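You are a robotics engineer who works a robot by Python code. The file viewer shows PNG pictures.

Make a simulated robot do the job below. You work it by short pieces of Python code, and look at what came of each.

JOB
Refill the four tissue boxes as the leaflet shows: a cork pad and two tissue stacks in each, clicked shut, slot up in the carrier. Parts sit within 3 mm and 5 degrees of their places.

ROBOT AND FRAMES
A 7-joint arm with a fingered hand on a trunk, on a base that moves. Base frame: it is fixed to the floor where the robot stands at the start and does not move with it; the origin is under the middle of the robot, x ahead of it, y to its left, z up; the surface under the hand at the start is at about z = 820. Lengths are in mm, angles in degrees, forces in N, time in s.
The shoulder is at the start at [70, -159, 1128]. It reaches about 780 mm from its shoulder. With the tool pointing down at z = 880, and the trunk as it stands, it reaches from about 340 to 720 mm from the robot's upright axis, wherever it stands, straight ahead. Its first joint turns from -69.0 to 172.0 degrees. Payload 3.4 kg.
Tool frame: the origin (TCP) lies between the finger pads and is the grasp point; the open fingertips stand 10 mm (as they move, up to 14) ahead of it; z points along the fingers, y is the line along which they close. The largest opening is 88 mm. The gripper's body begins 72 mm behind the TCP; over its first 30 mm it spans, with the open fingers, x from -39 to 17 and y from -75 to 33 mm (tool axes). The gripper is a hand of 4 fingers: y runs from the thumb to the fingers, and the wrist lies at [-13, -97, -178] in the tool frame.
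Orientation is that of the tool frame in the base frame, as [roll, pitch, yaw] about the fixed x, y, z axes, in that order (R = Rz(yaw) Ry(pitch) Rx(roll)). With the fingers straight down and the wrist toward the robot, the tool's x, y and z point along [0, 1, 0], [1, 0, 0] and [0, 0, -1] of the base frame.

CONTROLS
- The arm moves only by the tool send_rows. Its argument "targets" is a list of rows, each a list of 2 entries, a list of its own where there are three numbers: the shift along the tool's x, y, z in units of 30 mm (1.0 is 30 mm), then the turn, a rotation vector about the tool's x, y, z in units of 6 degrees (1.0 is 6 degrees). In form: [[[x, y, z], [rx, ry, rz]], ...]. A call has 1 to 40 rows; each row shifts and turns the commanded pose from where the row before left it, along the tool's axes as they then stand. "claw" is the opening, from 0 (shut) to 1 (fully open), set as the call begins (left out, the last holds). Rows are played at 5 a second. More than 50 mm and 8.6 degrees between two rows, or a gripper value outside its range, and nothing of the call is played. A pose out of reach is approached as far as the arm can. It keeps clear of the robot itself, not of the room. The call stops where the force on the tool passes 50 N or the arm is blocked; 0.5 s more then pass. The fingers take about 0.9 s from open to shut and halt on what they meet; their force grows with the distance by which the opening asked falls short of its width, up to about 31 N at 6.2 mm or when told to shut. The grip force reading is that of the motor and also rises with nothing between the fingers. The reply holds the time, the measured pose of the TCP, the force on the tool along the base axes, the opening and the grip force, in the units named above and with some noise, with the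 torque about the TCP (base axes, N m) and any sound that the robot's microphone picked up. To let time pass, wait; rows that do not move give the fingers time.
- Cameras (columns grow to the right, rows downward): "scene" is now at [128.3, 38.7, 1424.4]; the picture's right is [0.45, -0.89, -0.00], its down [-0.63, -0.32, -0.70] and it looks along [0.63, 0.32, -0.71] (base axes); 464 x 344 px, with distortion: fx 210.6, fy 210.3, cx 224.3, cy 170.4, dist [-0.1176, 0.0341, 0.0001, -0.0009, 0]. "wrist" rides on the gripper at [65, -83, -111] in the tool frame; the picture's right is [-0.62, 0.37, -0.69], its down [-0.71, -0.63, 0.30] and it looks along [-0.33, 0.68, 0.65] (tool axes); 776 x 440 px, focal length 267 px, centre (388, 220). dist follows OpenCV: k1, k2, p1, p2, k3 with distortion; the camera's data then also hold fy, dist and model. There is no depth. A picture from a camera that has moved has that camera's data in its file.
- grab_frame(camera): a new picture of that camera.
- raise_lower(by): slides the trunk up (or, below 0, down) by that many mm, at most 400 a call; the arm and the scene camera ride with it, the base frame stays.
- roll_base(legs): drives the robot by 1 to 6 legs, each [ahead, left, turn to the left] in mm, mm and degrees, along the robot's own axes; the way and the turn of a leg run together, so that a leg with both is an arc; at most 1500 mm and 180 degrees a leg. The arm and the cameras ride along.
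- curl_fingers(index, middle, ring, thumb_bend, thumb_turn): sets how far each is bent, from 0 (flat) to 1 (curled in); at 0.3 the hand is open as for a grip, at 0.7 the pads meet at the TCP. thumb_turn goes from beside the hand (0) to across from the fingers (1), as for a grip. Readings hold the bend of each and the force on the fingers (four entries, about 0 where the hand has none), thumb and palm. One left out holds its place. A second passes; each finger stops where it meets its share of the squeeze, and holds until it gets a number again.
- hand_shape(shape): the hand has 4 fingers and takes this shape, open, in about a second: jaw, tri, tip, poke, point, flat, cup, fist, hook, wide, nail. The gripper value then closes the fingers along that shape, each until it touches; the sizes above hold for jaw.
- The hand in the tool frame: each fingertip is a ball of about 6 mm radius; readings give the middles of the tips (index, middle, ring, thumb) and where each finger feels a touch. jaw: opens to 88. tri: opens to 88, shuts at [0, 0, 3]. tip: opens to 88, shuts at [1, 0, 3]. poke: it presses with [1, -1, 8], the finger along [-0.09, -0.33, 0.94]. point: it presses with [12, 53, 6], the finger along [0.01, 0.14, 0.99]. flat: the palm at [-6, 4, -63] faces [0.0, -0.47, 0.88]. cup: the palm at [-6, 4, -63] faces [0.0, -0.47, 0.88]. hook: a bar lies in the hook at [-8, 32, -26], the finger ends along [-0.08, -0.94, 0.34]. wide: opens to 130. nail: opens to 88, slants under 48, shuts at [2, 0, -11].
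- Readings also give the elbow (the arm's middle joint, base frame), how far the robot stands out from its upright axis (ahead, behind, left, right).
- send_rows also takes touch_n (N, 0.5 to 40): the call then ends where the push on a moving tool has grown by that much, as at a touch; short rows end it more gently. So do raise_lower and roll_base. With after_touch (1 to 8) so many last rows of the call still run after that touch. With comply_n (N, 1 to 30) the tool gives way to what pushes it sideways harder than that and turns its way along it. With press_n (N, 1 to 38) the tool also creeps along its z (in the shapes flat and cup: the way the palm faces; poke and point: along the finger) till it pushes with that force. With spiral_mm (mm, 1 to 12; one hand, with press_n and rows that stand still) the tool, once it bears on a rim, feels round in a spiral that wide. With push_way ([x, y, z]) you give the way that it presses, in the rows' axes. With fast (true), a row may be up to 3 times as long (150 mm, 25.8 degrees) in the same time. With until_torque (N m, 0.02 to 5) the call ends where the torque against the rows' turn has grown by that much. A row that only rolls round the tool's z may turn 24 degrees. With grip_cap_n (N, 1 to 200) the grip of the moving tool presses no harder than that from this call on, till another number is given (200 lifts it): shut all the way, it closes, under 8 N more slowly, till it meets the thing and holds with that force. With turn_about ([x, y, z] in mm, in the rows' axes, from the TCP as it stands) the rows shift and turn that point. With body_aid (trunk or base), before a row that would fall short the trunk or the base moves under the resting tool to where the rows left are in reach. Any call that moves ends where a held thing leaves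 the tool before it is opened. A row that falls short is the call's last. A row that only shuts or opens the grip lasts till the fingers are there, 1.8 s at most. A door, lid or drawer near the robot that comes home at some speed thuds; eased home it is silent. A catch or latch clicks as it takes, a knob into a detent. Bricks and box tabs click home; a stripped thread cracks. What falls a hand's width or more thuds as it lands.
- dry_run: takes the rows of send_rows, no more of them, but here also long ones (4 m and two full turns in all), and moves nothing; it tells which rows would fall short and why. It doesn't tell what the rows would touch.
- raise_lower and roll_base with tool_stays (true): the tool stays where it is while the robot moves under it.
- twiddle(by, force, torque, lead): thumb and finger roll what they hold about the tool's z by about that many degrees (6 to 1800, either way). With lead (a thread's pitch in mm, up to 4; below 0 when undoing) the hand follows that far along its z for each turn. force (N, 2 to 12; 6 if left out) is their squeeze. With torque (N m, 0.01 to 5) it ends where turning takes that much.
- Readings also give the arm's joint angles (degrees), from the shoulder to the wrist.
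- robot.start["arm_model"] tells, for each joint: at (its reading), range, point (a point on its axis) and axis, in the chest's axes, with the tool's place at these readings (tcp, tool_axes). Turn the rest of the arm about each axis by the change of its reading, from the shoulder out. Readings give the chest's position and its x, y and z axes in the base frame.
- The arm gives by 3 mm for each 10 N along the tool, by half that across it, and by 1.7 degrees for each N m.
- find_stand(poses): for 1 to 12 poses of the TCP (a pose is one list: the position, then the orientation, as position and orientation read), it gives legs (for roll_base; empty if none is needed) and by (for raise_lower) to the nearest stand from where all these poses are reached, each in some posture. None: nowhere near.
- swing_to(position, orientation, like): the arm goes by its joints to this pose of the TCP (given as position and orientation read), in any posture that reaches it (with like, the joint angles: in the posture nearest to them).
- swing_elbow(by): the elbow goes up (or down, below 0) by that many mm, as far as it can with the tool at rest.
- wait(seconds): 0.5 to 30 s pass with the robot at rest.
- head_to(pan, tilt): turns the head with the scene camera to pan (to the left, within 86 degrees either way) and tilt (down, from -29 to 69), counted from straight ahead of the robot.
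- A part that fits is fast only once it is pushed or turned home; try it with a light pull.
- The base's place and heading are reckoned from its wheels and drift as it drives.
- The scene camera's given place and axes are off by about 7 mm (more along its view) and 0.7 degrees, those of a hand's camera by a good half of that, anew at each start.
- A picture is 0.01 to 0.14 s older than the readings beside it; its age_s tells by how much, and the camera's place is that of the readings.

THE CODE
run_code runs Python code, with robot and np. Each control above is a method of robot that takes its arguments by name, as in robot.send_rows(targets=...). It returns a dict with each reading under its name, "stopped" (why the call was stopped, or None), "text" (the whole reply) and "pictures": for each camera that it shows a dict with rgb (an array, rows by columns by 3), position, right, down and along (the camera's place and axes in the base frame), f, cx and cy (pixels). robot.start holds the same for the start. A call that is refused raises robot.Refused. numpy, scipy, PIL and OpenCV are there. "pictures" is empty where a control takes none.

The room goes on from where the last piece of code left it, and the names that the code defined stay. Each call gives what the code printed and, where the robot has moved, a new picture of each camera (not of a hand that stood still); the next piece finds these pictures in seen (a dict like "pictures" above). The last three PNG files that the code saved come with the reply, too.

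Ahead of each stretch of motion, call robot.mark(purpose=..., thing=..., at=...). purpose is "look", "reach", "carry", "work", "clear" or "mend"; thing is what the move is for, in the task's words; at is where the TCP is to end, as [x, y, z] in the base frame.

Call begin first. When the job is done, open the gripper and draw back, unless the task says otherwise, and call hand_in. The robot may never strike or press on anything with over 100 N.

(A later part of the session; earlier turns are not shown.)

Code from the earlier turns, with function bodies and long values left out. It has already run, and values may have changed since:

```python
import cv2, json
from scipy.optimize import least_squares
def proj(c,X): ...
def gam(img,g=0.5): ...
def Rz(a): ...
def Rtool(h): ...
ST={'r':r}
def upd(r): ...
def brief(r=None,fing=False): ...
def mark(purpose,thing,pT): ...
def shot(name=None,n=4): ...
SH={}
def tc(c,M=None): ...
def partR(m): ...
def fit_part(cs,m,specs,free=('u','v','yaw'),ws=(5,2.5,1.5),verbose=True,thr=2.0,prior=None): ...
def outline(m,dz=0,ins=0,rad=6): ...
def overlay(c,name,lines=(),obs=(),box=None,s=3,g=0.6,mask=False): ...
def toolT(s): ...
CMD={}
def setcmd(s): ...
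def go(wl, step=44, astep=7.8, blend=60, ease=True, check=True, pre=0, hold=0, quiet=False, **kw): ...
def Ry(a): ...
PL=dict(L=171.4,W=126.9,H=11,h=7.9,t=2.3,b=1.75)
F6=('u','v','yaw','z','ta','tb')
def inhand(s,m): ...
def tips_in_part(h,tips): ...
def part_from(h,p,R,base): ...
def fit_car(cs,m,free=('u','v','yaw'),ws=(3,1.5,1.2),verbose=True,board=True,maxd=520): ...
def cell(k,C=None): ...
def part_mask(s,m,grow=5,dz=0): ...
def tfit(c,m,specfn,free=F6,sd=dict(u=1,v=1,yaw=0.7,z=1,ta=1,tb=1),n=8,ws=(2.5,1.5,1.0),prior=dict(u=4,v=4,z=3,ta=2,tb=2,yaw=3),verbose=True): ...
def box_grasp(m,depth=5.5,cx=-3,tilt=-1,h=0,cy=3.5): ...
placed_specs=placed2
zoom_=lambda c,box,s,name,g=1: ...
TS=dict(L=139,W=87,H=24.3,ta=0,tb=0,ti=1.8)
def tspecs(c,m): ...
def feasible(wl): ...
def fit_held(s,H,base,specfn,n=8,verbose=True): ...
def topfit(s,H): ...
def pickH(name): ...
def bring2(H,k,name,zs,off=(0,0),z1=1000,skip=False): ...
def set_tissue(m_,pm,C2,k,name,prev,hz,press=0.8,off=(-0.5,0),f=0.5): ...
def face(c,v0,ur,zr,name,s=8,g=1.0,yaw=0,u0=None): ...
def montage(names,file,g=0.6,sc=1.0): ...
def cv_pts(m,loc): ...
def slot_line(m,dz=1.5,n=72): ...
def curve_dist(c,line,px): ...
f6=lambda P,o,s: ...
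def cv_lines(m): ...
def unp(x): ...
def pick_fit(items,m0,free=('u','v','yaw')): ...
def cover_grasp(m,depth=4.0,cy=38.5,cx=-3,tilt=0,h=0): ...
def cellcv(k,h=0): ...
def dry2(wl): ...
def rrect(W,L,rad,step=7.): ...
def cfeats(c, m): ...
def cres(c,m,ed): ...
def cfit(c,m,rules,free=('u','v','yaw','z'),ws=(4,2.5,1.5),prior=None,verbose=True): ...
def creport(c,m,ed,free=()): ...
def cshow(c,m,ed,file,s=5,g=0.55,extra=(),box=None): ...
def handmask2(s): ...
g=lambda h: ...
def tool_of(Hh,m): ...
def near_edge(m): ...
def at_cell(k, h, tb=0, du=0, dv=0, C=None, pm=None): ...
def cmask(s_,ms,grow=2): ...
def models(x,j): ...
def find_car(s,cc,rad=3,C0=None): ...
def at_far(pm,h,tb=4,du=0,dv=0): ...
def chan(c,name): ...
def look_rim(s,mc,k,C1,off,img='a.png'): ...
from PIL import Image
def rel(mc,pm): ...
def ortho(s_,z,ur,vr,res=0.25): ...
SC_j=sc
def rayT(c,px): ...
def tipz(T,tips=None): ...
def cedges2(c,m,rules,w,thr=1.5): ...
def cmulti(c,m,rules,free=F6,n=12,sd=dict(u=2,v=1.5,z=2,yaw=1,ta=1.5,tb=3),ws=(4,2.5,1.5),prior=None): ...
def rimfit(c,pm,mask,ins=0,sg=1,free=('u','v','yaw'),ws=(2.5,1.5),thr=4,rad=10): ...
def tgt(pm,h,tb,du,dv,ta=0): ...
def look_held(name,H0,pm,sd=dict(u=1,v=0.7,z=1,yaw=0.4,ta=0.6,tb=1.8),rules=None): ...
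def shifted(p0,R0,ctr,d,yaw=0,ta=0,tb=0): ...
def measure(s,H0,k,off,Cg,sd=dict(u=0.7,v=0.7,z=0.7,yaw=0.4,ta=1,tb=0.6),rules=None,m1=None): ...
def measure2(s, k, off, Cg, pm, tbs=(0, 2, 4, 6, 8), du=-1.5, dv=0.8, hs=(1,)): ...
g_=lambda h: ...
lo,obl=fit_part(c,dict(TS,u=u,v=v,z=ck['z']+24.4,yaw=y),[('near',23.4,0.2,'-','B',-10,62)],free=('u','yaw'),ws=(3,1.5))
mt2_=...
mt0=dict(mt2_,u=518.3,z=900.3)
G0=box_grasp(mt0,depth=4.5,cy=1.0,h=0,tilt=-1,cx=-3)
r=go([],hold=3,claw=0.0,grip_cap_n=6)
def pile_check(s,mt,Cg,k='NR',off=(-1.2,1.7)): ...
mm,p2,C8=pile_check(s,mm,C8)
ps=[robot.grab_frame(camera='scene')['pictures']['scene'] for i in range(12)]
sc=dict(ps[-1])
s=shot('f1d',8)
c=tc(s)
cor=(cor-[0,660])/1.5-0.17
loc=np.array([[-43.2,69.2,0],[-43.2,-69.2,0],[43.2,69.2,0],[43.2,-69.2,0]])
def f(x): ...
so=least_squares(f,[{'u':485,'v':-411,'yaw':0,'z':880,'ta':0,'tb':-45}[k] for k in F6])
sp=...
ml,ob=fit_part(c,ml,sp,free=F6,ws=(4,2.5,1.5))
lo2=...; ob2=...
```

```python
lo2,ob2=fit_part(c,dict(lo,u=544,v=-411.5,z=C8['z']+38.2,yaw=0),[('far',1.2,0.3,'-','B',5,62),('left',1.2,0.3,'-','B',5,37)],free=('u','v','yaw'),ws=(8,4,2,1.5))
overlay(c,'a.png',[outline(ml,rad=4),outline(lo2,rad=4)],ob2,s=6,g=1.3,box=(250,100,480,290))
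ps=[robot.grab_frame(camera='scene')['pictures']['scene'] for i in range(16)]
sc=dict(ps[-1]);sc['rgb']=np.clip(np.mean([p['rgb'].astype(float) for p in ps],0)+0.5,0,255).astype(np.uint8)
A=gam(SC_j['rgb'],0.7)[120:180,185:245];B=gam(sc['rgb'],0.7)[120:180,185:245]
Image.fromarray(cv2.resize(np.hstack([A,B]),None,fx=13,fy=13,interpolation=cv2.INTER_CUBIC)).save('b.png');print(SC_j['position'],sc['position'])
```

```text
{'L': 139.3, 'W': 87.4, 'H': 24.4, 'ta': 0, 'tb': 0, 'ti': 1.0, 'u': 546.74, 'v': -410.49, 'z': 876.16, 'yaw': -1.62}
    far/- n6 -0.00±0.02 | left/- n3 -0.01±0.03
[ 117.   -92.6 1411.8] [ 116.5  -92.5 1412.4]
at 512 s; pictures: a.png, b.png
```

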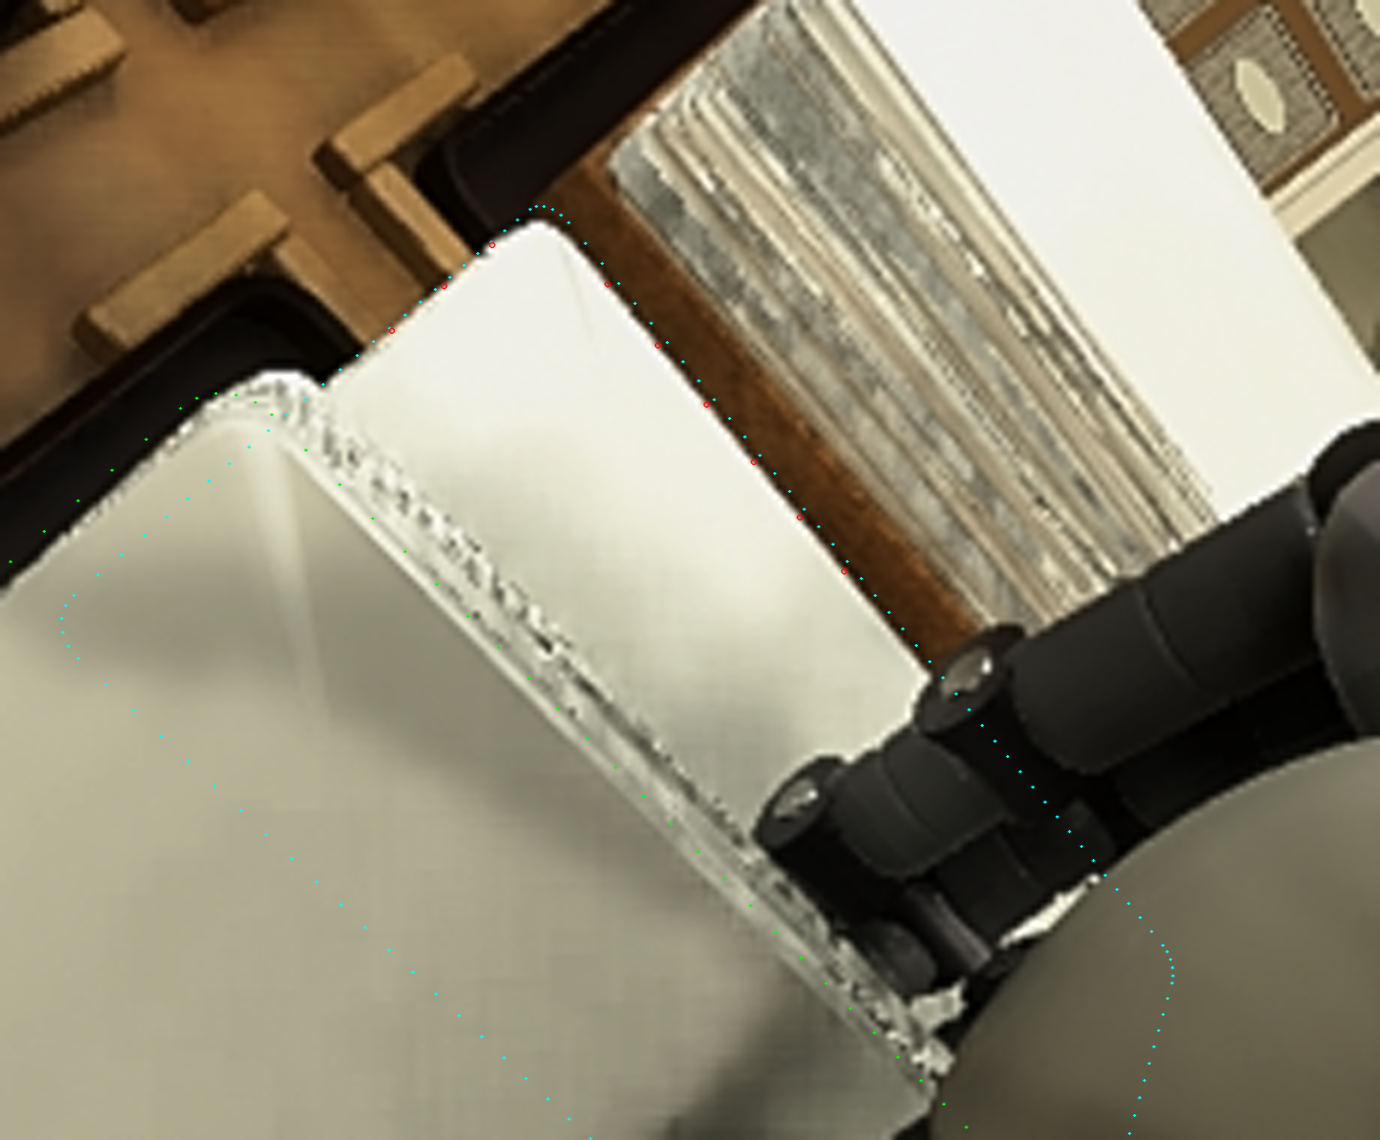

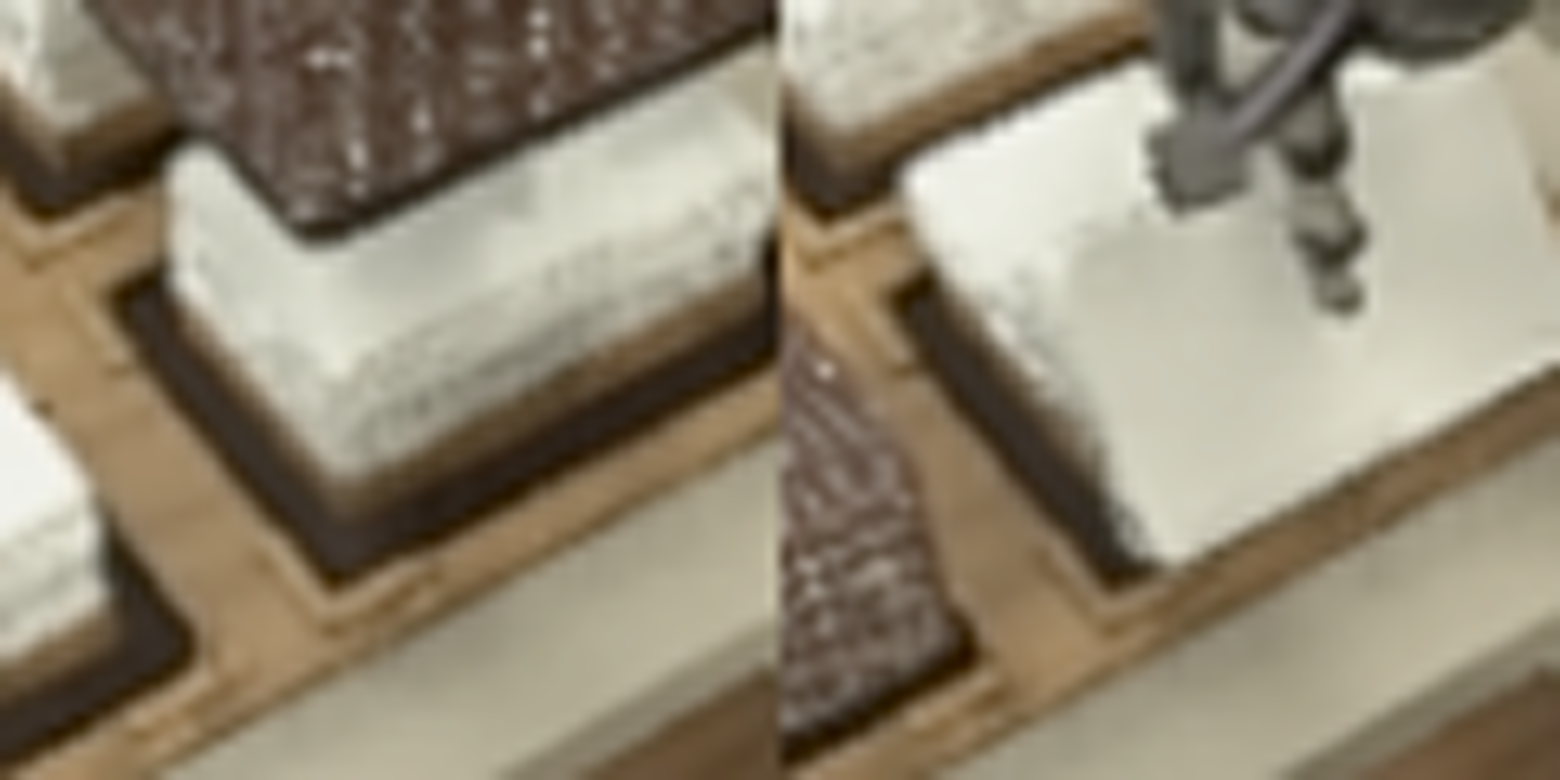

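```python
g=robot.grab_frame(camera='wrist');print(g.keys());print(g['text'])
r=upd(robot.wait(seconds=0.5));brief(r,True)
s=shot('f1e',8);s['mask']=handmask2(s);c=tc(s);setcmd(s)
ml,ob=fit_part(c,ml,sp,free=F6,ws=(4,2.5,1.5))
C9=fit_car(dict(c,mask=c['mask']|part_mask(s,ml,3)|part_mask(s,dict(lo2,H=40),3)),C8,free=('u','v','z','yaw'),ws=(3,2,1.2,1.0),board=False)[0]
overlay(c,'a.png',[outline(ml,rad=4),outline(ml,24.4,rad=4)],ob,s=3,g=1.3,box=(90,60,520,440))
print(cv_pts(ml,[[-43.7,0,0],[-43.7,0,-24.4],[43.7,0,0],[43.7,0,-24.4]]).round(1))
print('tips',(np.array(ST['r']['fingertips'])@CMD['R'].T+CMD['p']).round(1));print(tips_in_part(inhand(s,ml),ST['r']['fingertips']).round(1))
```

```text
dict_keys(['stopped', 'text', 'taken', 'pictures'])
taken
t 512.6 TCP [ 518.85 -408.89  895.3 ] yaw -2.1 tilt [ 0.79 -0.23] F [0.4, -0.8, 3.4] T [-0.07, 0.19, -0.06] gap 33.7 grip 5.4 stop None
  bend [0.7, 0.71, 0.71, 0.41, 0.99] ff [6.4, 0.0, 0.3, 0.0, 6.8, 0.1] tips [[4.7, 1.4, 3.2], [-9.3, 3.7, 1.3], [-23.1, 0.7, 0.9], [-0.6, -44.1, 2.2]]
   ['mean force: [0.19, -0.24, 2.23]', 'touch: [[6.1, 1.8, -10.9], -, -, [-0.3, -40.0, 4.7]]']
{'L': 139.3, 'W': 87.4, 'H': 24.4, 'ta': -0.19, 'tb': -55.6, 'ti': 1.0, 'u': 474.15, 'v': -406.09, 'yaw': -0.34, 'z': 883.37}
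    near/- n12 0.03±0.04 | left/- n7 0.11±0.81 | right/- n7 -0.01±0.19 | far/f n3 -0.07±0.03
{'u': 607.19, 'v': -307.58, 'z': 834.67, 'yaw': -0.45} n 45 mad 0.16
    {'ui': (5, 0.19), 'uo': (3, 0.47), 'vi': (16, 0.22), 'vo': (21, 0.03)}
[[ 449.5 -406.   847.3]
 [ 469.6 -406.2  833.5]
 [ 498.8 -406.2  919.4]
 [ 519.  -406.4  905.6]]
tips [[ 519.1 -403.   892.3]
 [ 520.8 -417.   894.2]
 [ 517.4 -430.7  894.6]
 [ 473.4 -406.7  892.8]]
[[ 32.7   3.4 -32. ]
 [ 35.3 -10.6 -32.5]
 [ 33.7 -24.3 -29.5]
 [  7.3  -0.6   5.9]]
at 513 s; pictures: scene, wrist, a.png
```

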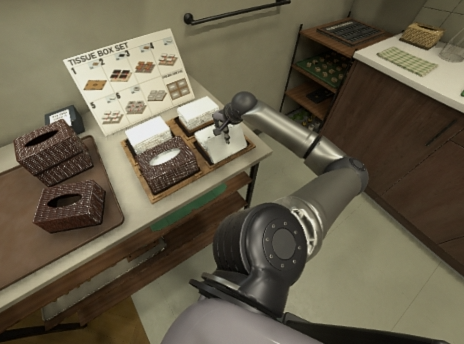

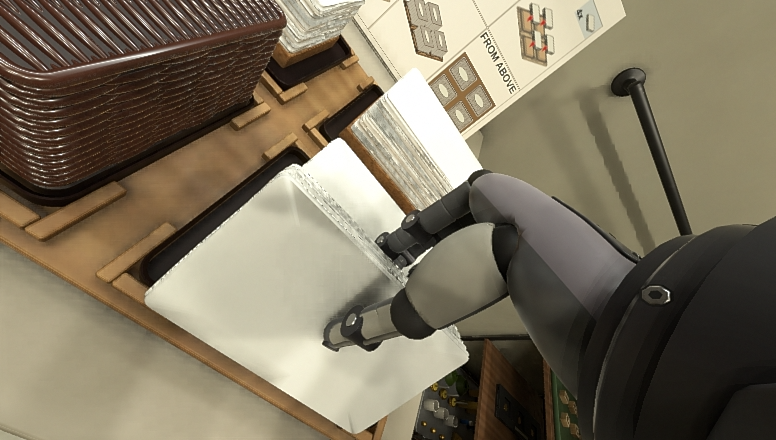

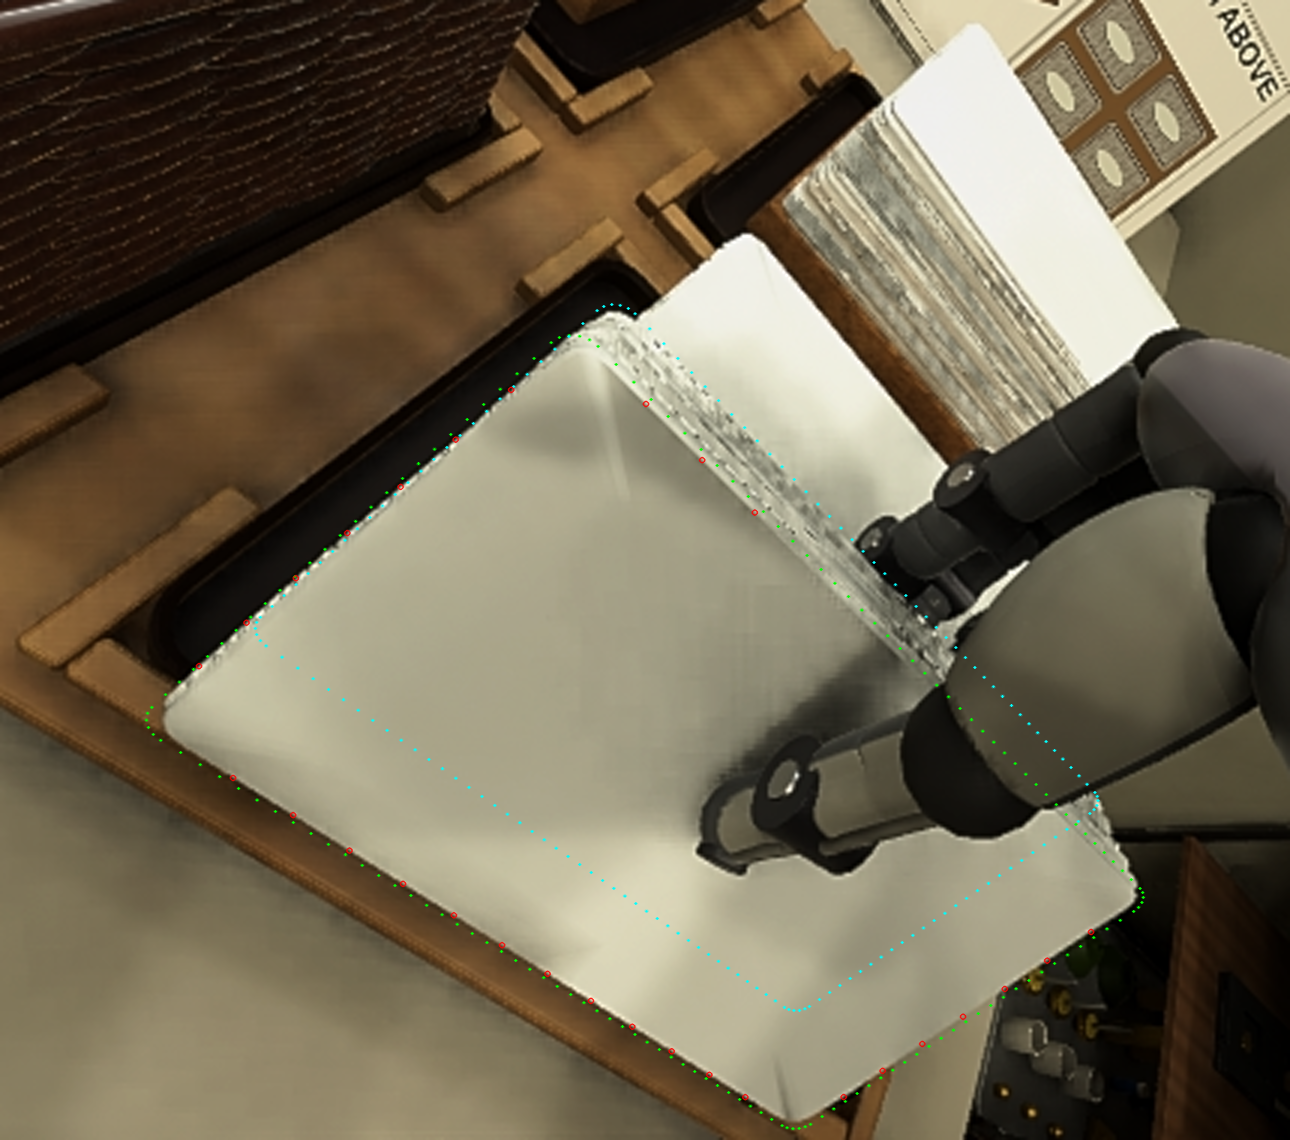

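```python
ml51=dict(ml,u=475.8,v=-405.6,z=883.8,tb=-51,ta=0,yaw=-0.4)
def pinch_pose(m,x=32,pitch=-32,cx=-3):
    mid=cv_pts(m,[[x,0,-12.2]])[0];R=Rz(m['yaw'])@Ry(-pitch)@Rtool(0)
    return (mid-R@np.array([cx,0,3]),R)
Tp=pinch_pose(ml51);print(Tp[0],np.degrees(np.arcsin(Tp[1][:2,2])))
Tpark=(np.array([525,-200,985.]),Tp[1])
print(feasible([Tp,(Tp[0]+[-15,0,60],Tp[1]),(Tp[0]+[0,0,95],Tp[1]),Tpark,(np.array([585,-200,925.]),Tp[1])]))
mark('mend','top tissue stack that slid off: take it by its raised edge',Tp[0])
r=upd(robot.curl_fingers(index=0.53,middle=0.53,ring=0.53));brief(r,True)
s=shot('f1f',6);s['mask']=handmask2(s);c=tc(s);setcmd(s)
ml,ob=fit_part(c,dict(ml,tb=-52.5,u=475.3),sp,free=F6,ws=(6,4,2.5,1.5))
overlay(c,'a.png',[outline(ml,rad=4),outline(ml,24.4,rad=4)],ob,s=3,g=1.3,box=(90,60,520,440))
print(cv_pts(ml,[[-43.7,0,0],[-43.7,0,-24.4],[43.7,0,0],[43.7,0,-24.4]]).round(1))
print('tips',(np.array(ST['r']['fingertips'])@CMD['R'].T+CMD['p']).round(1));print(tips_in_part(inhand(s,ml),ST['r']['fingertips']).round(1))
```

```text
[ 507.03 -402.82  903.54] [-32.     0.21]
(True, 'every row is in reach\nfingertips at the last pose, as now bent (base frame): [[618.0, -32.0, 920.0], [623.0, -45.0, 921.0], [625.0, -59.0, 923.0], [582.0, -46.0, 945.0]]')
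t 513.6 TCP [ 519.24 -409.    894.6 ] yaw -2.0 tilt [ 0.79 -0.33] F [-0.2, 0.9, 1.1] T [-0.02, 0.07, 0.01] gap 32.9 grip 1.5 stop None
  bend [0.69, 0.7, 0.71, 0.39, 0.99] ff [1.3, 0.0, 0.0, 0.0, 1.7, 0.0] tips [[4.7, 1.4, 3.2], [-8.9, 7.0, 2.0], [-23.2, 3.7, 0.7], [0.0, -44.9, 1.8]]
   ['mean force: [-0.08, -0.04, 1.78]', 'touch: [[5.3, 0.8, -13.9], -, -, [0.3, -41.1, 5.5]]']
{'L': 139.3, 'W': 87.4, 'H': 24.4, 'ta': -0.38, 'tb': -57.09, 'ti': 1.0, 'u': 474.64, 'v': -406.26, 'yaw': -0.42, 'z': 883.29}
    near/- n12 0.04±0.05 | left/- n7 0.06±0.74 | right/- n7 0.04±0.26 | far/f n3 -0.06±0.01
[[ 450.9 -406.2  846.6]
 [ 471.4 -406.5  833.3]
 [ 498.4 -406.3  920. ]
 [ 518.9 -406.6  906.7]]
tips [[ 518.7 -403.2  890.7]
 [ 523.8 -417.   892. ]
 [ 520.  -431.2  893.3]
 [ 472.3 -406.3  891.5]]
[[ 30.1   3.4 -33. ]
 [ 34.1 -10.3 -36.7]
 [ 33.1 -24.5 -33. ]
 [  5.6  -0.1   6.4]]
at 514 s; pictures: scene, wrist, a.png
```

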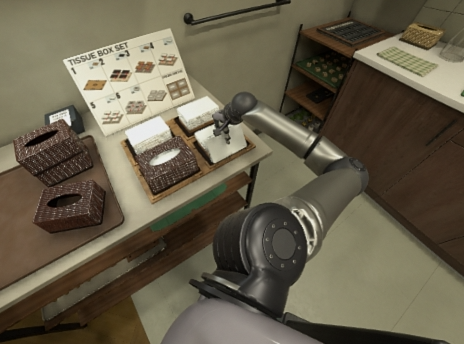

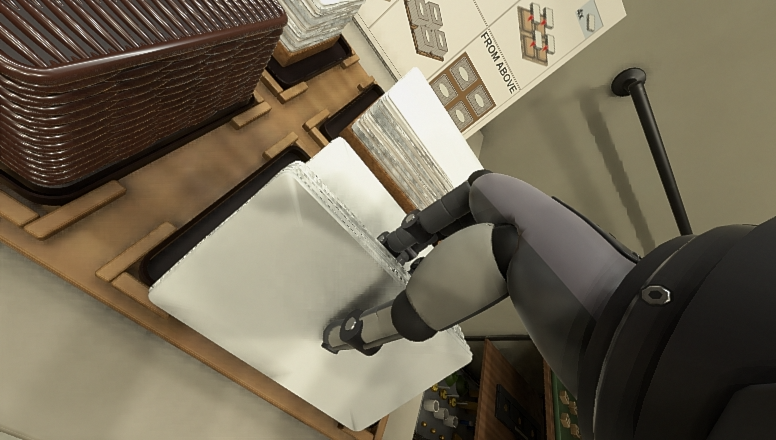

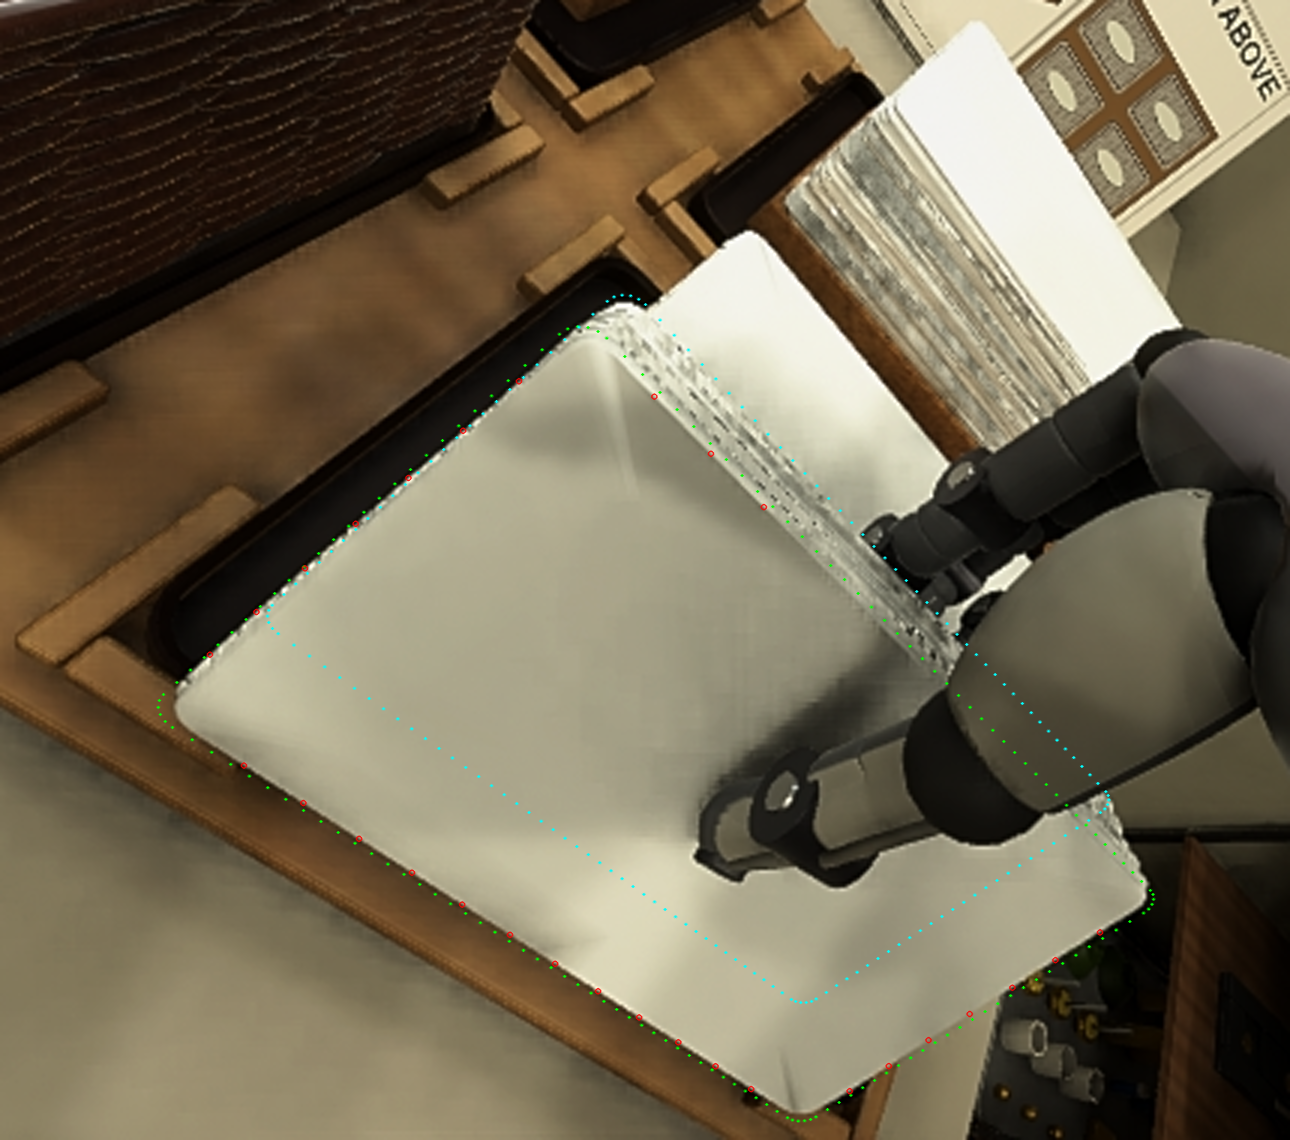

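```python
r=upd(robot.curl_fingers(index=0.53,middle=0.53,ring=0.53));brief(r,True)
s=shot('f1g',6);s['mask']=handmask2(s);c=tc(s);setcmd(s)
def lean(ml,tb=None):
    m_,ob=fit_part(c,dict(ml,tb=tb or ml['tb']),sp,free=F6,ws=(7,4,2.5,1.5))
    overlay(c,'a.png',[outline(m_,rad=4),outline(m_,24.4,rad=4)],ob,s=3,g=1.3)
    print(cv_pts(m_,[[-43.7,0,0],[-43.7,0,-24.4],[43.7,0,0],[43.7,0,-24.4]]).round(1))
    p,R=toolT(s);print('tips',(np.array(ST['r']['fingertips'])@R.T+p).round(1));print(tips_in_part(inhand(s,m_),ST['r']['fingertips']).round(1));return m_
ml=lean(ml,-55)
```

```text
t 515.1 TCP [ 519.43 -409.05  894.3 ] yaw -2.0 tilt [ 0.89 -0.33] F [0.3, -0.9, 0.5] T [-0.02, 0.01, 0.0] gap 39.0 grip 0.1 stop None
  bend [0.65, 0.62, 0.66, 0.39, 0.99] ff [0.1, 0.1, 0.0, 0.0, 0.0, 0.0] tips [[5.4, 8.9, 5.4], [-8.6, 16.6, 3.0], [-22.2, 11.2, 0.1], [0.0, -44.9, 1.8]]
   ['mean force: [-0.12, -0.07, -0.09]']
{'L': 139.3, 'W': 87.4, 'H': 24.4, 'ta': -0.7, 'tb': -49.79, 'ti': 1.0, 'u': 479.09, 'v': -406.41, 'yaw': -1.32, 'z': 882.48}
    near/- n12 0.03±0.07 | left/- n7 0.12±0.83 | right/- n7 0.00±0.18 | far/f n3 -0.07±0.02
[[ 450.9 -406.   849.1]
 [ 469.5 -406.7  833.4]
 [ 507.3 -406.8  915.8]
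 [ 525.9 -407.5  900.1]]
tips [[ 526.4 -402.9  888.3]
 [ 533.6 -417.2  890.9]
 [ 527.7 -430.5  893.7]
 [ 472.4 -406.4  891.1]]
[[ 35.    4.8 -32.3]
 [ 41.7  -9.3 -36.5]
 [ 40.2 -22.9 -30.5]
 [  2.3  -0.3  10.7]]
at 515 s; pictures: scene, wrist, a.png
```

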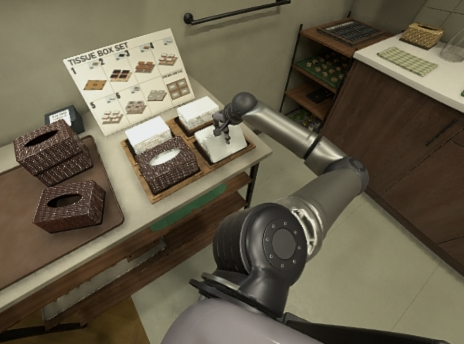

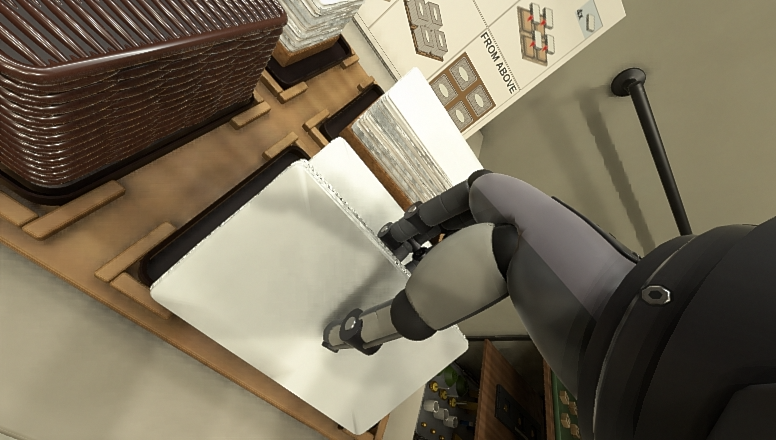

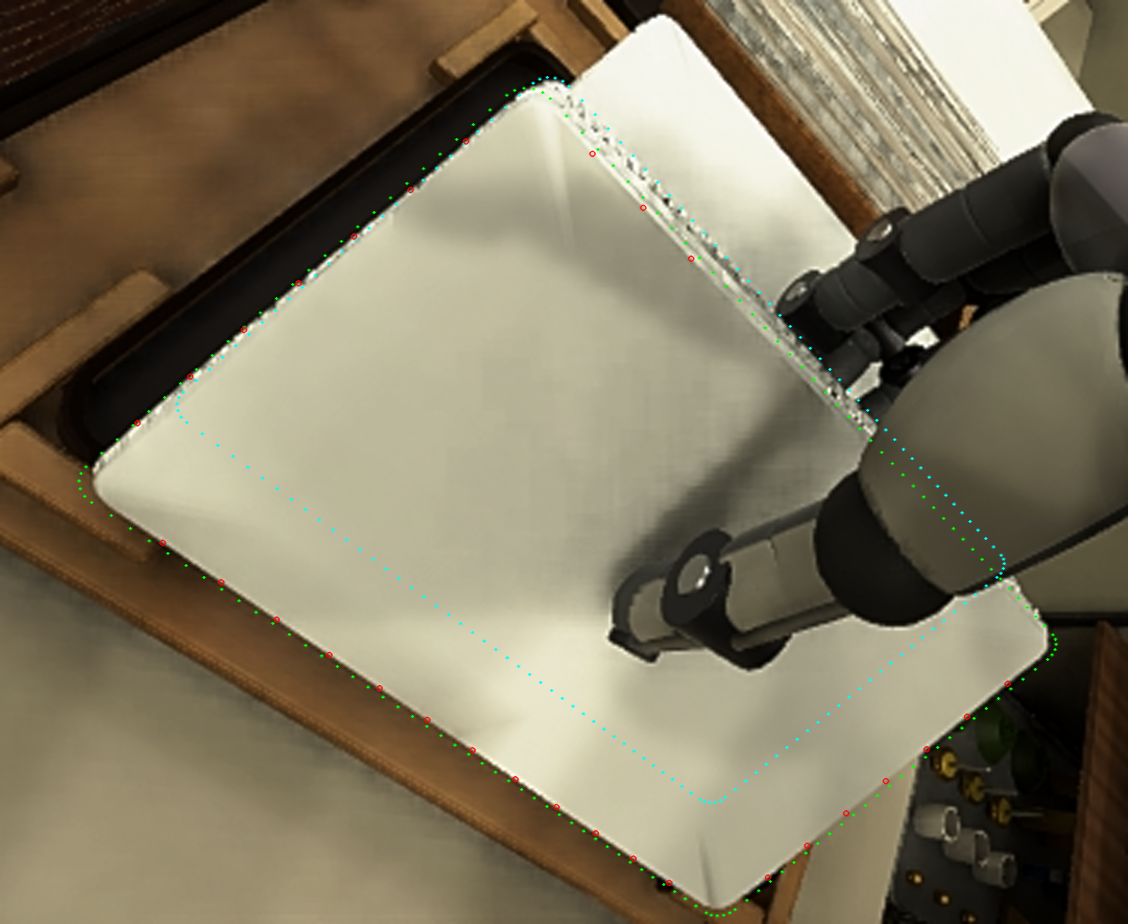

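```python
r=upd(robot.curl_fingers(index=0.45,middle=0.5,ring=0.47));print(r['fingertips'])
Tp=pinch_pose(dict(ml,ta=0,yaw=-0.9,u=478.5,z=883.3),x=32,pitch=-31);print(Tp[0])
ft=np.array(r['fingertips']);print((ft@Tp[1].T+Tp[0]).round(1))
assert ft[:3,1].min()>17 and (ft@Tp[1].T+Tp[0])[:3,2].min()>885
r=go([Tp],step=8,astep=6,hold=2)
s=shot('f1h',6);s['mask']=handmask2(s);c=tc(s);setcmd(s)
ml=lean(ml)
```

```text
[[4.1, 16.1, 5.7], [-8.5, 28.7, 4.4], [-21.7, 21.1, 1.1], [0.0, -44.9, 1.8]]
[ 510.06 -403.9   902.43]
[[ 521.  -400.   889.3]
 [ 532.3 -412.8  883.9]
 [ 527.2 -425.9  890.6]
 [ 470.7 -403.3  924. ]]
Traceback (most recent call last):
  File "code285", line 4, in <module>
    assert ft[:3,1].min()>17 and (ft@Tp[1].T+Tp[0])[:3,2].min()>885
           ^^^^^^^^^^^^^^^^^^^^^^^^^^^^^^^^^^^^^^^^^^^^^^^^^^^^^^^^
AssertionError
at 517 s; pictures: scene, wrist
```

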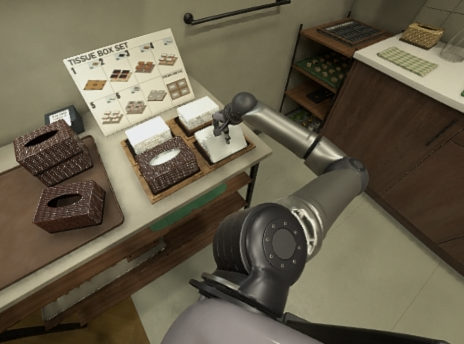

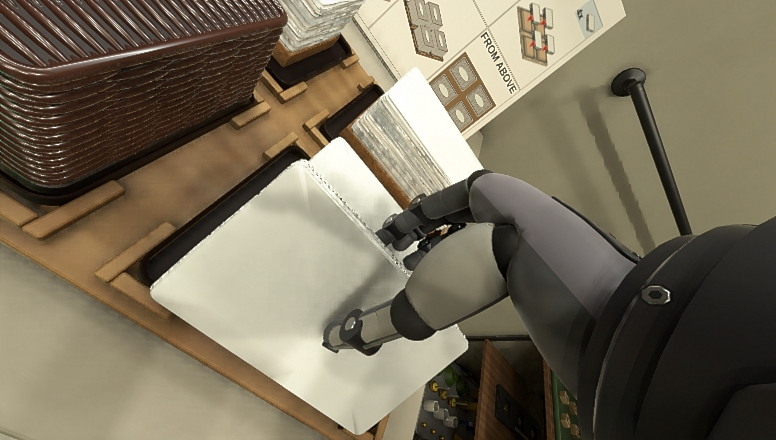

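```python
mlq=dict(ml,ta=0,yaw=-0.9,u=478.5,z=883.3)
Tq=pinch_pose(mlq,x=33.5,pitch=-22);Tq=(Tq[0]+[1.5,0,0],Tq[1])
print((ft@Tq[1].T+Tq[0]).round(1),((ft@Tq[1].T+Tq[0]-[mlq['u'],mlq['v'],mlq['z']])@partR(mlq)).round(1))
r=go([Tq],step=8,astep=6,hold=1)
s=shot('f1h',6);s['mask']=handmask2(s);c=tc(s)
ml=lean(ml)
```

```text
[[ 525.  -400.   892.5]
 [ 536.9 -412.8  889. ]
 [ 530.9 -425.9  894.9]
 [ 469.8 -403.2  918.9]] [[ 36.9   7.1 -29.5]
 [ 42.1  -5.5 -41. ]
 [ 42.9 -18.7 -32.8]
 [ 21.6   3.   29.7]]
t 518.7 TCP [ 512.89 -406.81  904.9 ] yaw -1.3 tilt [-21.27   0.39] F [0.1, 0.2, -0.4] T [-0.02, -0.02, 0.01] gap 57.5 grip 0.0 stop None
  bend [0.5, 0.5, 0.47, 0.38, 0.98] ff [0.1, 0.0, 0.0, 0.0, 0.0, 0.0] tips [[4.9, 27.1, 5.0], [-8.5, 28.7, 4.4], [-22.8, 30.7, 1.0], [0.0, -44.9, 1.8]]
   ["joints allow a turn about the tool's z of: [150.0, -100.0]"]
{'L': 139.3, 'W': 87.4, 'H': 24.4, 'ta': 0.17, 'tb': -49.73, 'ti': 1.0, 'u': 478.35, 'v': -406.28, 'yaw': -1.65, 'z': 883.35}
    near/- n12 0.03±0.04 | left/- n7 -0.07±0.28 | right/- n7 0.16±0.38 | far/f n3 -0.07±0.09
[[ 450.1 -405.4  850. ]
 [ 468.7 -405.9  834.2]
 [ 506.6 -407.1  916.7]
 [ 525.2 -407.6  900.9]]
tips [[ 535.8 -399.9  890.5]
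 [ 537.2 -413.3  890.4]
 [ 540.  -427.7  892.9]
 [ 470.1 -403.3  920.2]]
[[ 42.4   8.  -39.1]
 [ 43.6  -5.4 -40.5]
 [ 47.5 -19.7 -41.3]
 [ 22.7   2.8  30.2]]
at 519 s; pictures: scene, wrist, a.png
```

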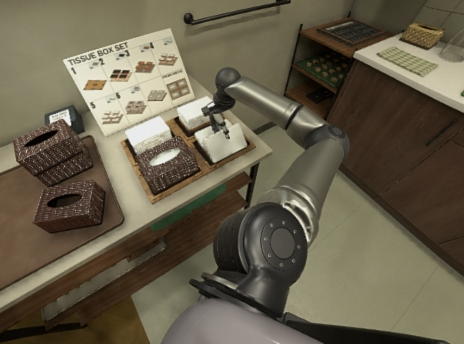

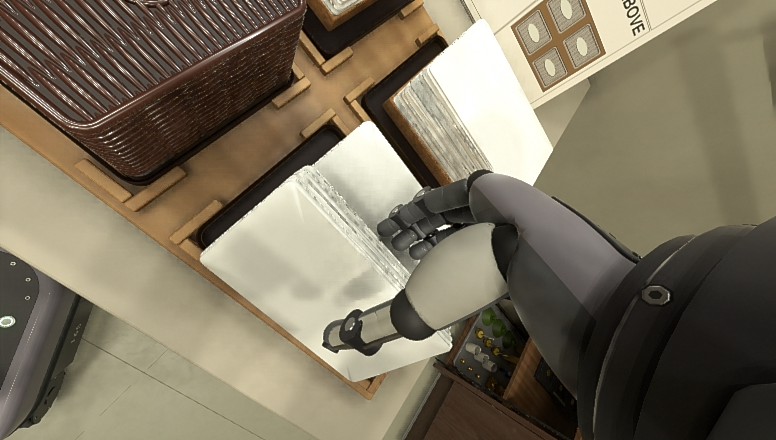

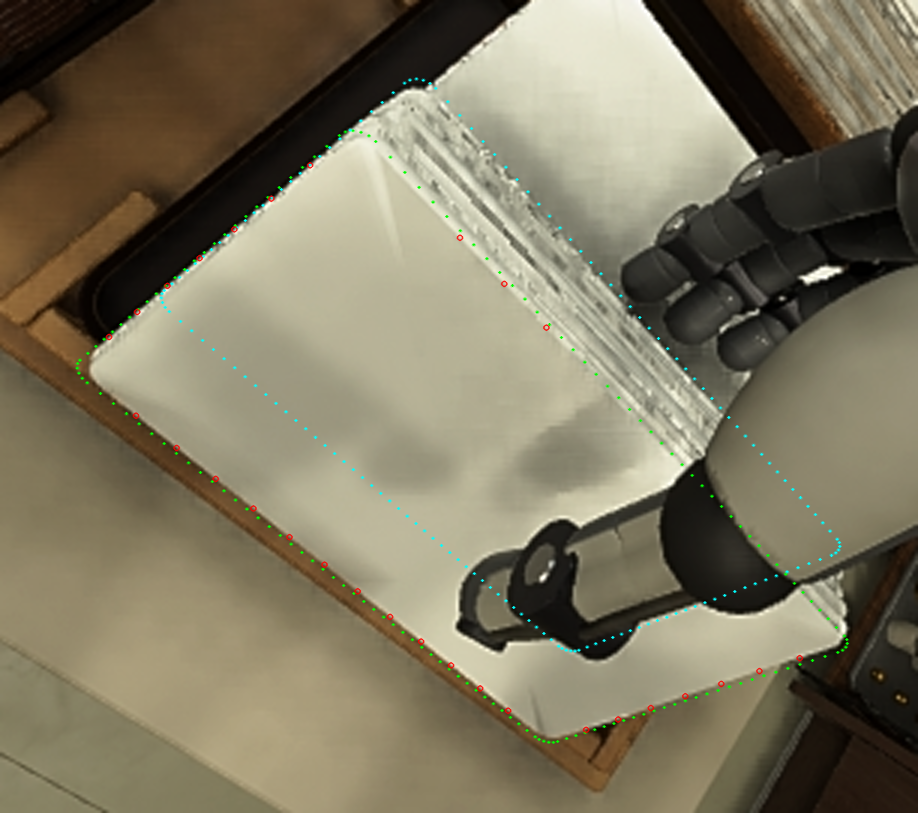

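```python
setcmd(s)
Tp=pinch_pose(dict(ml,ta=0),x=31,pitch=-31);print(Tp[0])
r=go([Tp],step=4,astep=3.5,hold=1,claw=0.28,grip_cap_n=8)
s=shot('f1i',4);s['mask']=handmask2(s);c=tc(s);ml=lean(ml)
A=tips_in_part(inhand(s,ml),ST['r']['fingertips'])
assert max(r['finger forces'])<0.5 and A[:2,0].max()<39.5
r=go([],hold=5,claw=0.0,grip_cap_n=8)
s=shot('f1j',4);s['mask']=handmask2(s);c=tc(s);ml=lean(ml)
```

```text
[ 509.32 -404.17  901.69]
t 520.2 TCP [ 509.34 -404.68  901.  ] yaw -1.8 tilt [-29.5    0.79] F [0.7, -0.1, -0.4] T [-0.02, 0.03, -0.02] gap 35.8 grip 0.1 stop None
  bend [0.54, 0.54, 0.53, 0.54, 1.0] ff [0.1, 0.0, 0.0, 0.0, 0.0, 0.1] tips [[4.9, 23.0, 4.0], [-8.8, 24.1, 2.6], [-22.8, 25.0, 0.3], [-0.2, -24.4, 3.1]]
   ["joints allow a turn about the tool's z of: [130.0, -80.0]"]
{'L': 139.3, 'W': 87.4, 'H': 24.4, 'ta': 0.5, 'tb': -49.84, 'ti': 1.0, 'u': 479.19, 'v': -406.46, 'yaw': -1.81, 'z': 883.99}
    near/- n12 0.02±0.04 | left/- n7 -0.08±0.24 | right/- n5 0.08±0.35 | far/f n4 -0.05±0.20
[[ 451.  -405.4  850.6]
 [ 469.7 -405.8  834.9]
 [ 507.4 -407.5  917.4]
 [ 526.  -407.9  901.6]]
tips [[ 527.8 -400.3  886.2]
 [ 529.1 -414.   886.8]
 [ 530.6 -428.1  888.3]
 [ 487.5 -404.3  911.4]]
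[[ 32.9   7.6 -35.6]
 [ 34.5  -6.1 -36.4]
 [ 36.9 -20.1 -36.9]
 [ 26.3   2.6  11.3]]
t 521.8 TCP [ 509.46 -404.61  901.2 ] yaw -1.8 tilt [-29.59   0.71] F [0.0, 1.0, 0.2] T [0.02, 0.03, 0.05] gap 18.0 grip 7.7 stop None
  bend [0.62, 0.62, 0.62, 0.6, 1.0] ff [4.1, 3.4, 0.8, 0.1, 8.4, 0.1] tips [[5.1, 13.5, 3.9], [-10.1, 14.4, 4.2], [-22.7, 15.9, 0.3], [0.1, -20.2, 2.1]]
   ['mean force: [-0.04, -0.01, 0.25]', 'touch: [[4.6, 10.5, 3.2], [-10.2, 9.7, 3.1], [-22.6, 10.8, -1.4], [0.2, -14.6, 3.1]]', "joints allow a turn about the tool's z of: [130.0, -80.0]"]
{'L': 139.3, 'W': 87.4, 'H': 24.4, 'ta': 0.53, 'tb': -50.54, 'ti': 1.0, 'u': 478.42, 'v': -406.28, 'yaw': -1.5, 'z': 884.13}
    near/- n12 0.01±0.05 | left/- n7 -0.06±0.26 | right/- n5 0.10±0.32 | far/f n4 -0.03±0.15
[[ 450.7 -405.4  850.4]
 [ 469.5 -405.7  834.9]
 [ 506.2 -407.2  917.9]
 [ 525.  -407.5  902.4]]
tips [[ 519.8 -399.7  891.3]
 [ 520.  -414.9  890.5]
 [ 522.9 -427.6  893.1]
 [ 491.8 -403.9  910.3]]
[[ 31.7   7.6 -27.4]
 [ 31.5  -7.7 -28.1]
 [ 35.6 -20.3 -28.9]
 [ 28.6   2.9   6.3]]
at 522 s; pictures: scene, wrist, a.png
```

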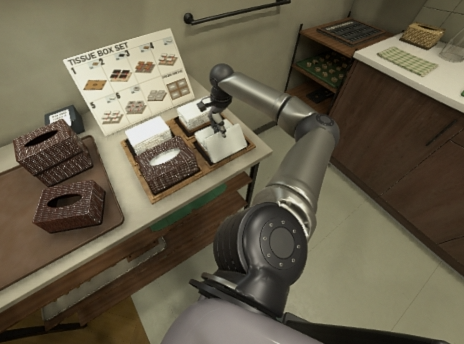

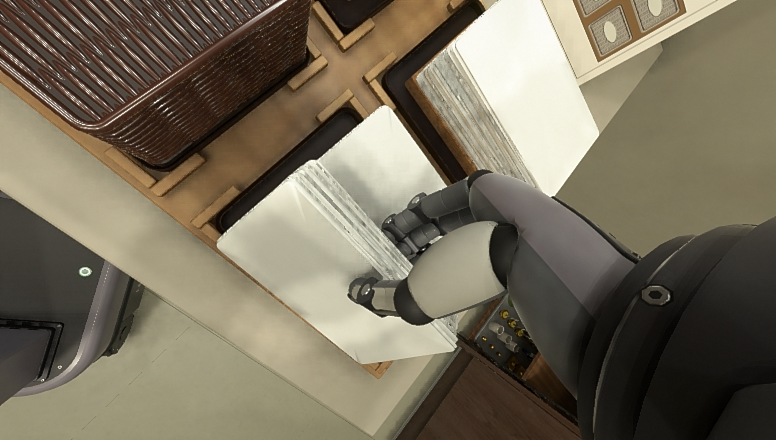

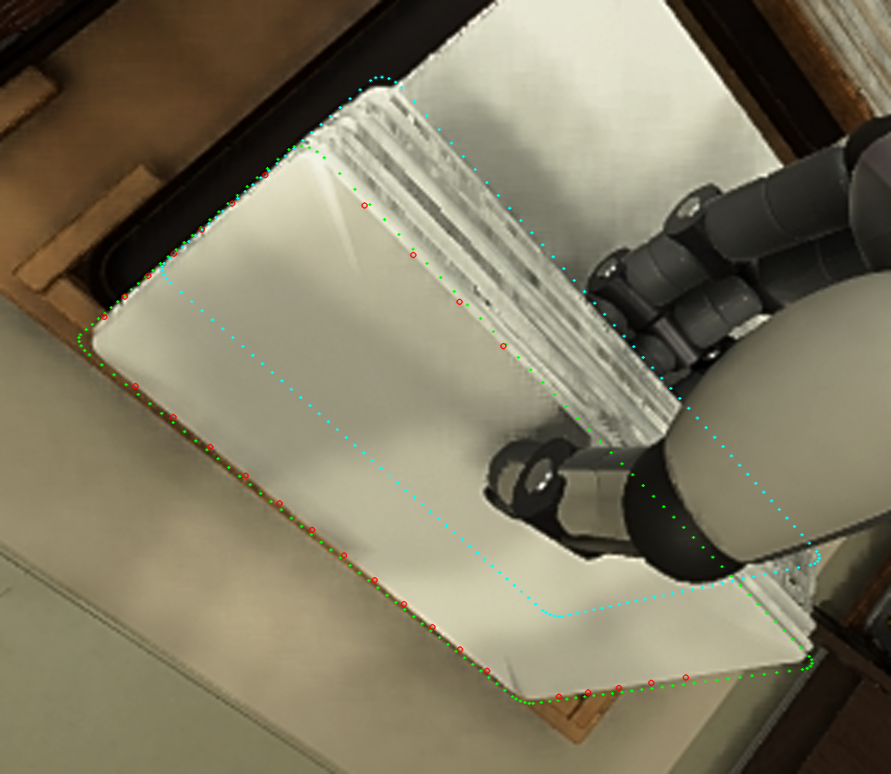

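```python
Hl=inhand(s,ml);p0,R0=CMD['p'].copy(),CMD['R'].copy()
R1=Rz(1.0)@R0
hov=(p0+[22,203.5,98],R1)
mark('mend','top tissue stack: park it on the shut box',hov[0]+[40,0,-70])
r=go([(p0+[-4,0,14],R0)],step=8,hold=1)
s=shot('f1k',4);s['mask']=handmask2(s);c=tc(s);ml=lean(part_from(Hl,*toolT(s),TS)|dict(tb=ml['tb'],ta=0,yaw=-1.5))
assert r['finger forces'][4]>5 and -62<ml['tb']<-40
Hl=inhand(s,ml)
r=go([(p0+[0,0,104],R0),(p0+[20,190,106],R1),hov],step=36,blend=[22,10],hold=1)
s=shot('f1l',6);s['mask']=handmask2(s);c=tc(s)
m_=part_from(Hl,*toolT(s),TS);print({k:round(m_[k],1) for k in F6})
ml=lean(dict(m_,tb=ml['tb'],ta=0,yaw=-0.5))
```

```text
t 523.3 TCP [ 505.65 -406.35  916.1 ] yaw -1.8 tilt [-29.59   0.71] F [0.4, 0.4, 0.6] T [0.02, 0.0, 0.05] gap 17.6 grip 8.1 stop None
  bend [0.63, 0.63, 0.62, 0.6, 1.0] ff [4.3, 3.4, 0.3, 0.0, 7.9, 0.1] tips [[4.7, 14.3, 2.8], [-10.7, 14.5, 3.7], [-22.8, 15.2, 0.1], [0.1, -20.2, 2.1]]
   ['touch: [[5.3, 9.4, 3.1], [-10.7, 10.4, 2.7], [-23.7, 9.6, -1.2], [0.5, -15.2, 3.1]]', "joints allow a turn about the tool's z of: [80.0, -80.0]"]
{'L': 139.3, 'W': 87.4, 'H': 24.4, 'ta': -1.0, 'tb': -51.98, 'ti': 1.0, 'u': 473.23, 'v': -404.81, 'z': 897.1, 'yaw': -2.37}
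    near/- n12 -0.01±0.10 | left/- n7 -0.05±0.45 | right/- n7 0.06±0.21 | far/f n4 -0.09±0.17
[[ 446.3 -404.   862.7]
 [ 465.5 -405.2  847.7]
 [ 500.1 -405.6  931.5]
 [ 519.3 -406.8  916.5]]
tips [[ 515.7 -399.3  906.3]
 [ 515.  -414.7  905.4]
 [ 517.1 -426.9  908.1]
 [ 486.4 -403.   924.7]]
[[ 33.3   7.4 -27.5]
 [ 32.4  -8.  -28.2]
 [ 36.1 -20.1 -28.7]
 [ 29.8   2.    6.7]]
t 525.9 TCP [ 530.9  -202.12  998.5 ] yaw -1.0 tilt [-29.51   0.29] F [-0.2, 0.2, -1.2] T [0.03, -0.03, 0.0] gap 17.1 grip 8.7 stop None
  bend [0.63, 0.63, 0.63, 0.6, 1.0] ff [4.0, 3.7, 1.0, 0.1, 8.3, 0.1] tips [[4.0, 13.4, 3.7], [-8.7, 12.6, 3.4], [-22.7, 14.3, 0.4], [0.1, -20.2, 2.1]]
   ['touch: [[5.4, 9.8, 3.3], [-8.8, 10.1, 3.8], [-22.7, 10.7, 0.2], [-0.3, -15.5, 2.4]]', "joints allow a turn about the tool's z of: [110.0, -110.0]"]
{'u': np.float64(500.7), 'v': np.float64(-202.2), 'yaw': np.float64(-1.4), 'z': np.float64(979.4), 'ta': np.float64(-1.4), 'tb': np.float64(-51.9)}
{'L': 139.3, 'W': 87.4, 'H': 24.4, 'ta': -0.55, 'tb': -52.86, 'ti': 1.0, 'u': 500.62, 'v': -202.56, 'z': 979.93, 'yaw': -1.77}
    near/- n12 0.01±0.05 | left/- n7 -0.07±0.26 | right/- n6 0.15±0.36 | far/f n3 -0.08±0.13
[[ 474.2 -201.9  945.1]
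 [ 493.7 -202.7  930.4]
 [ 527.  -203.2 1014.8]
 [ 546.4 -204.  1000. ]]
tips [[ 541.8 -196.7  988.2]
 [ 541.1 -209.4  988.9]
 [ 543.9 -223.5  990.6]
 [ 513.8 -200.2 1006.9]]
[[ 31.4   7.2 -27.6]
 [ 31.7  -5.5 -27.1]
 [ 35.  -19.5 -28.7]
 [ 29.5   2.6   5.9]]
at 526 s; pictures: scene, wrist, a.png
```

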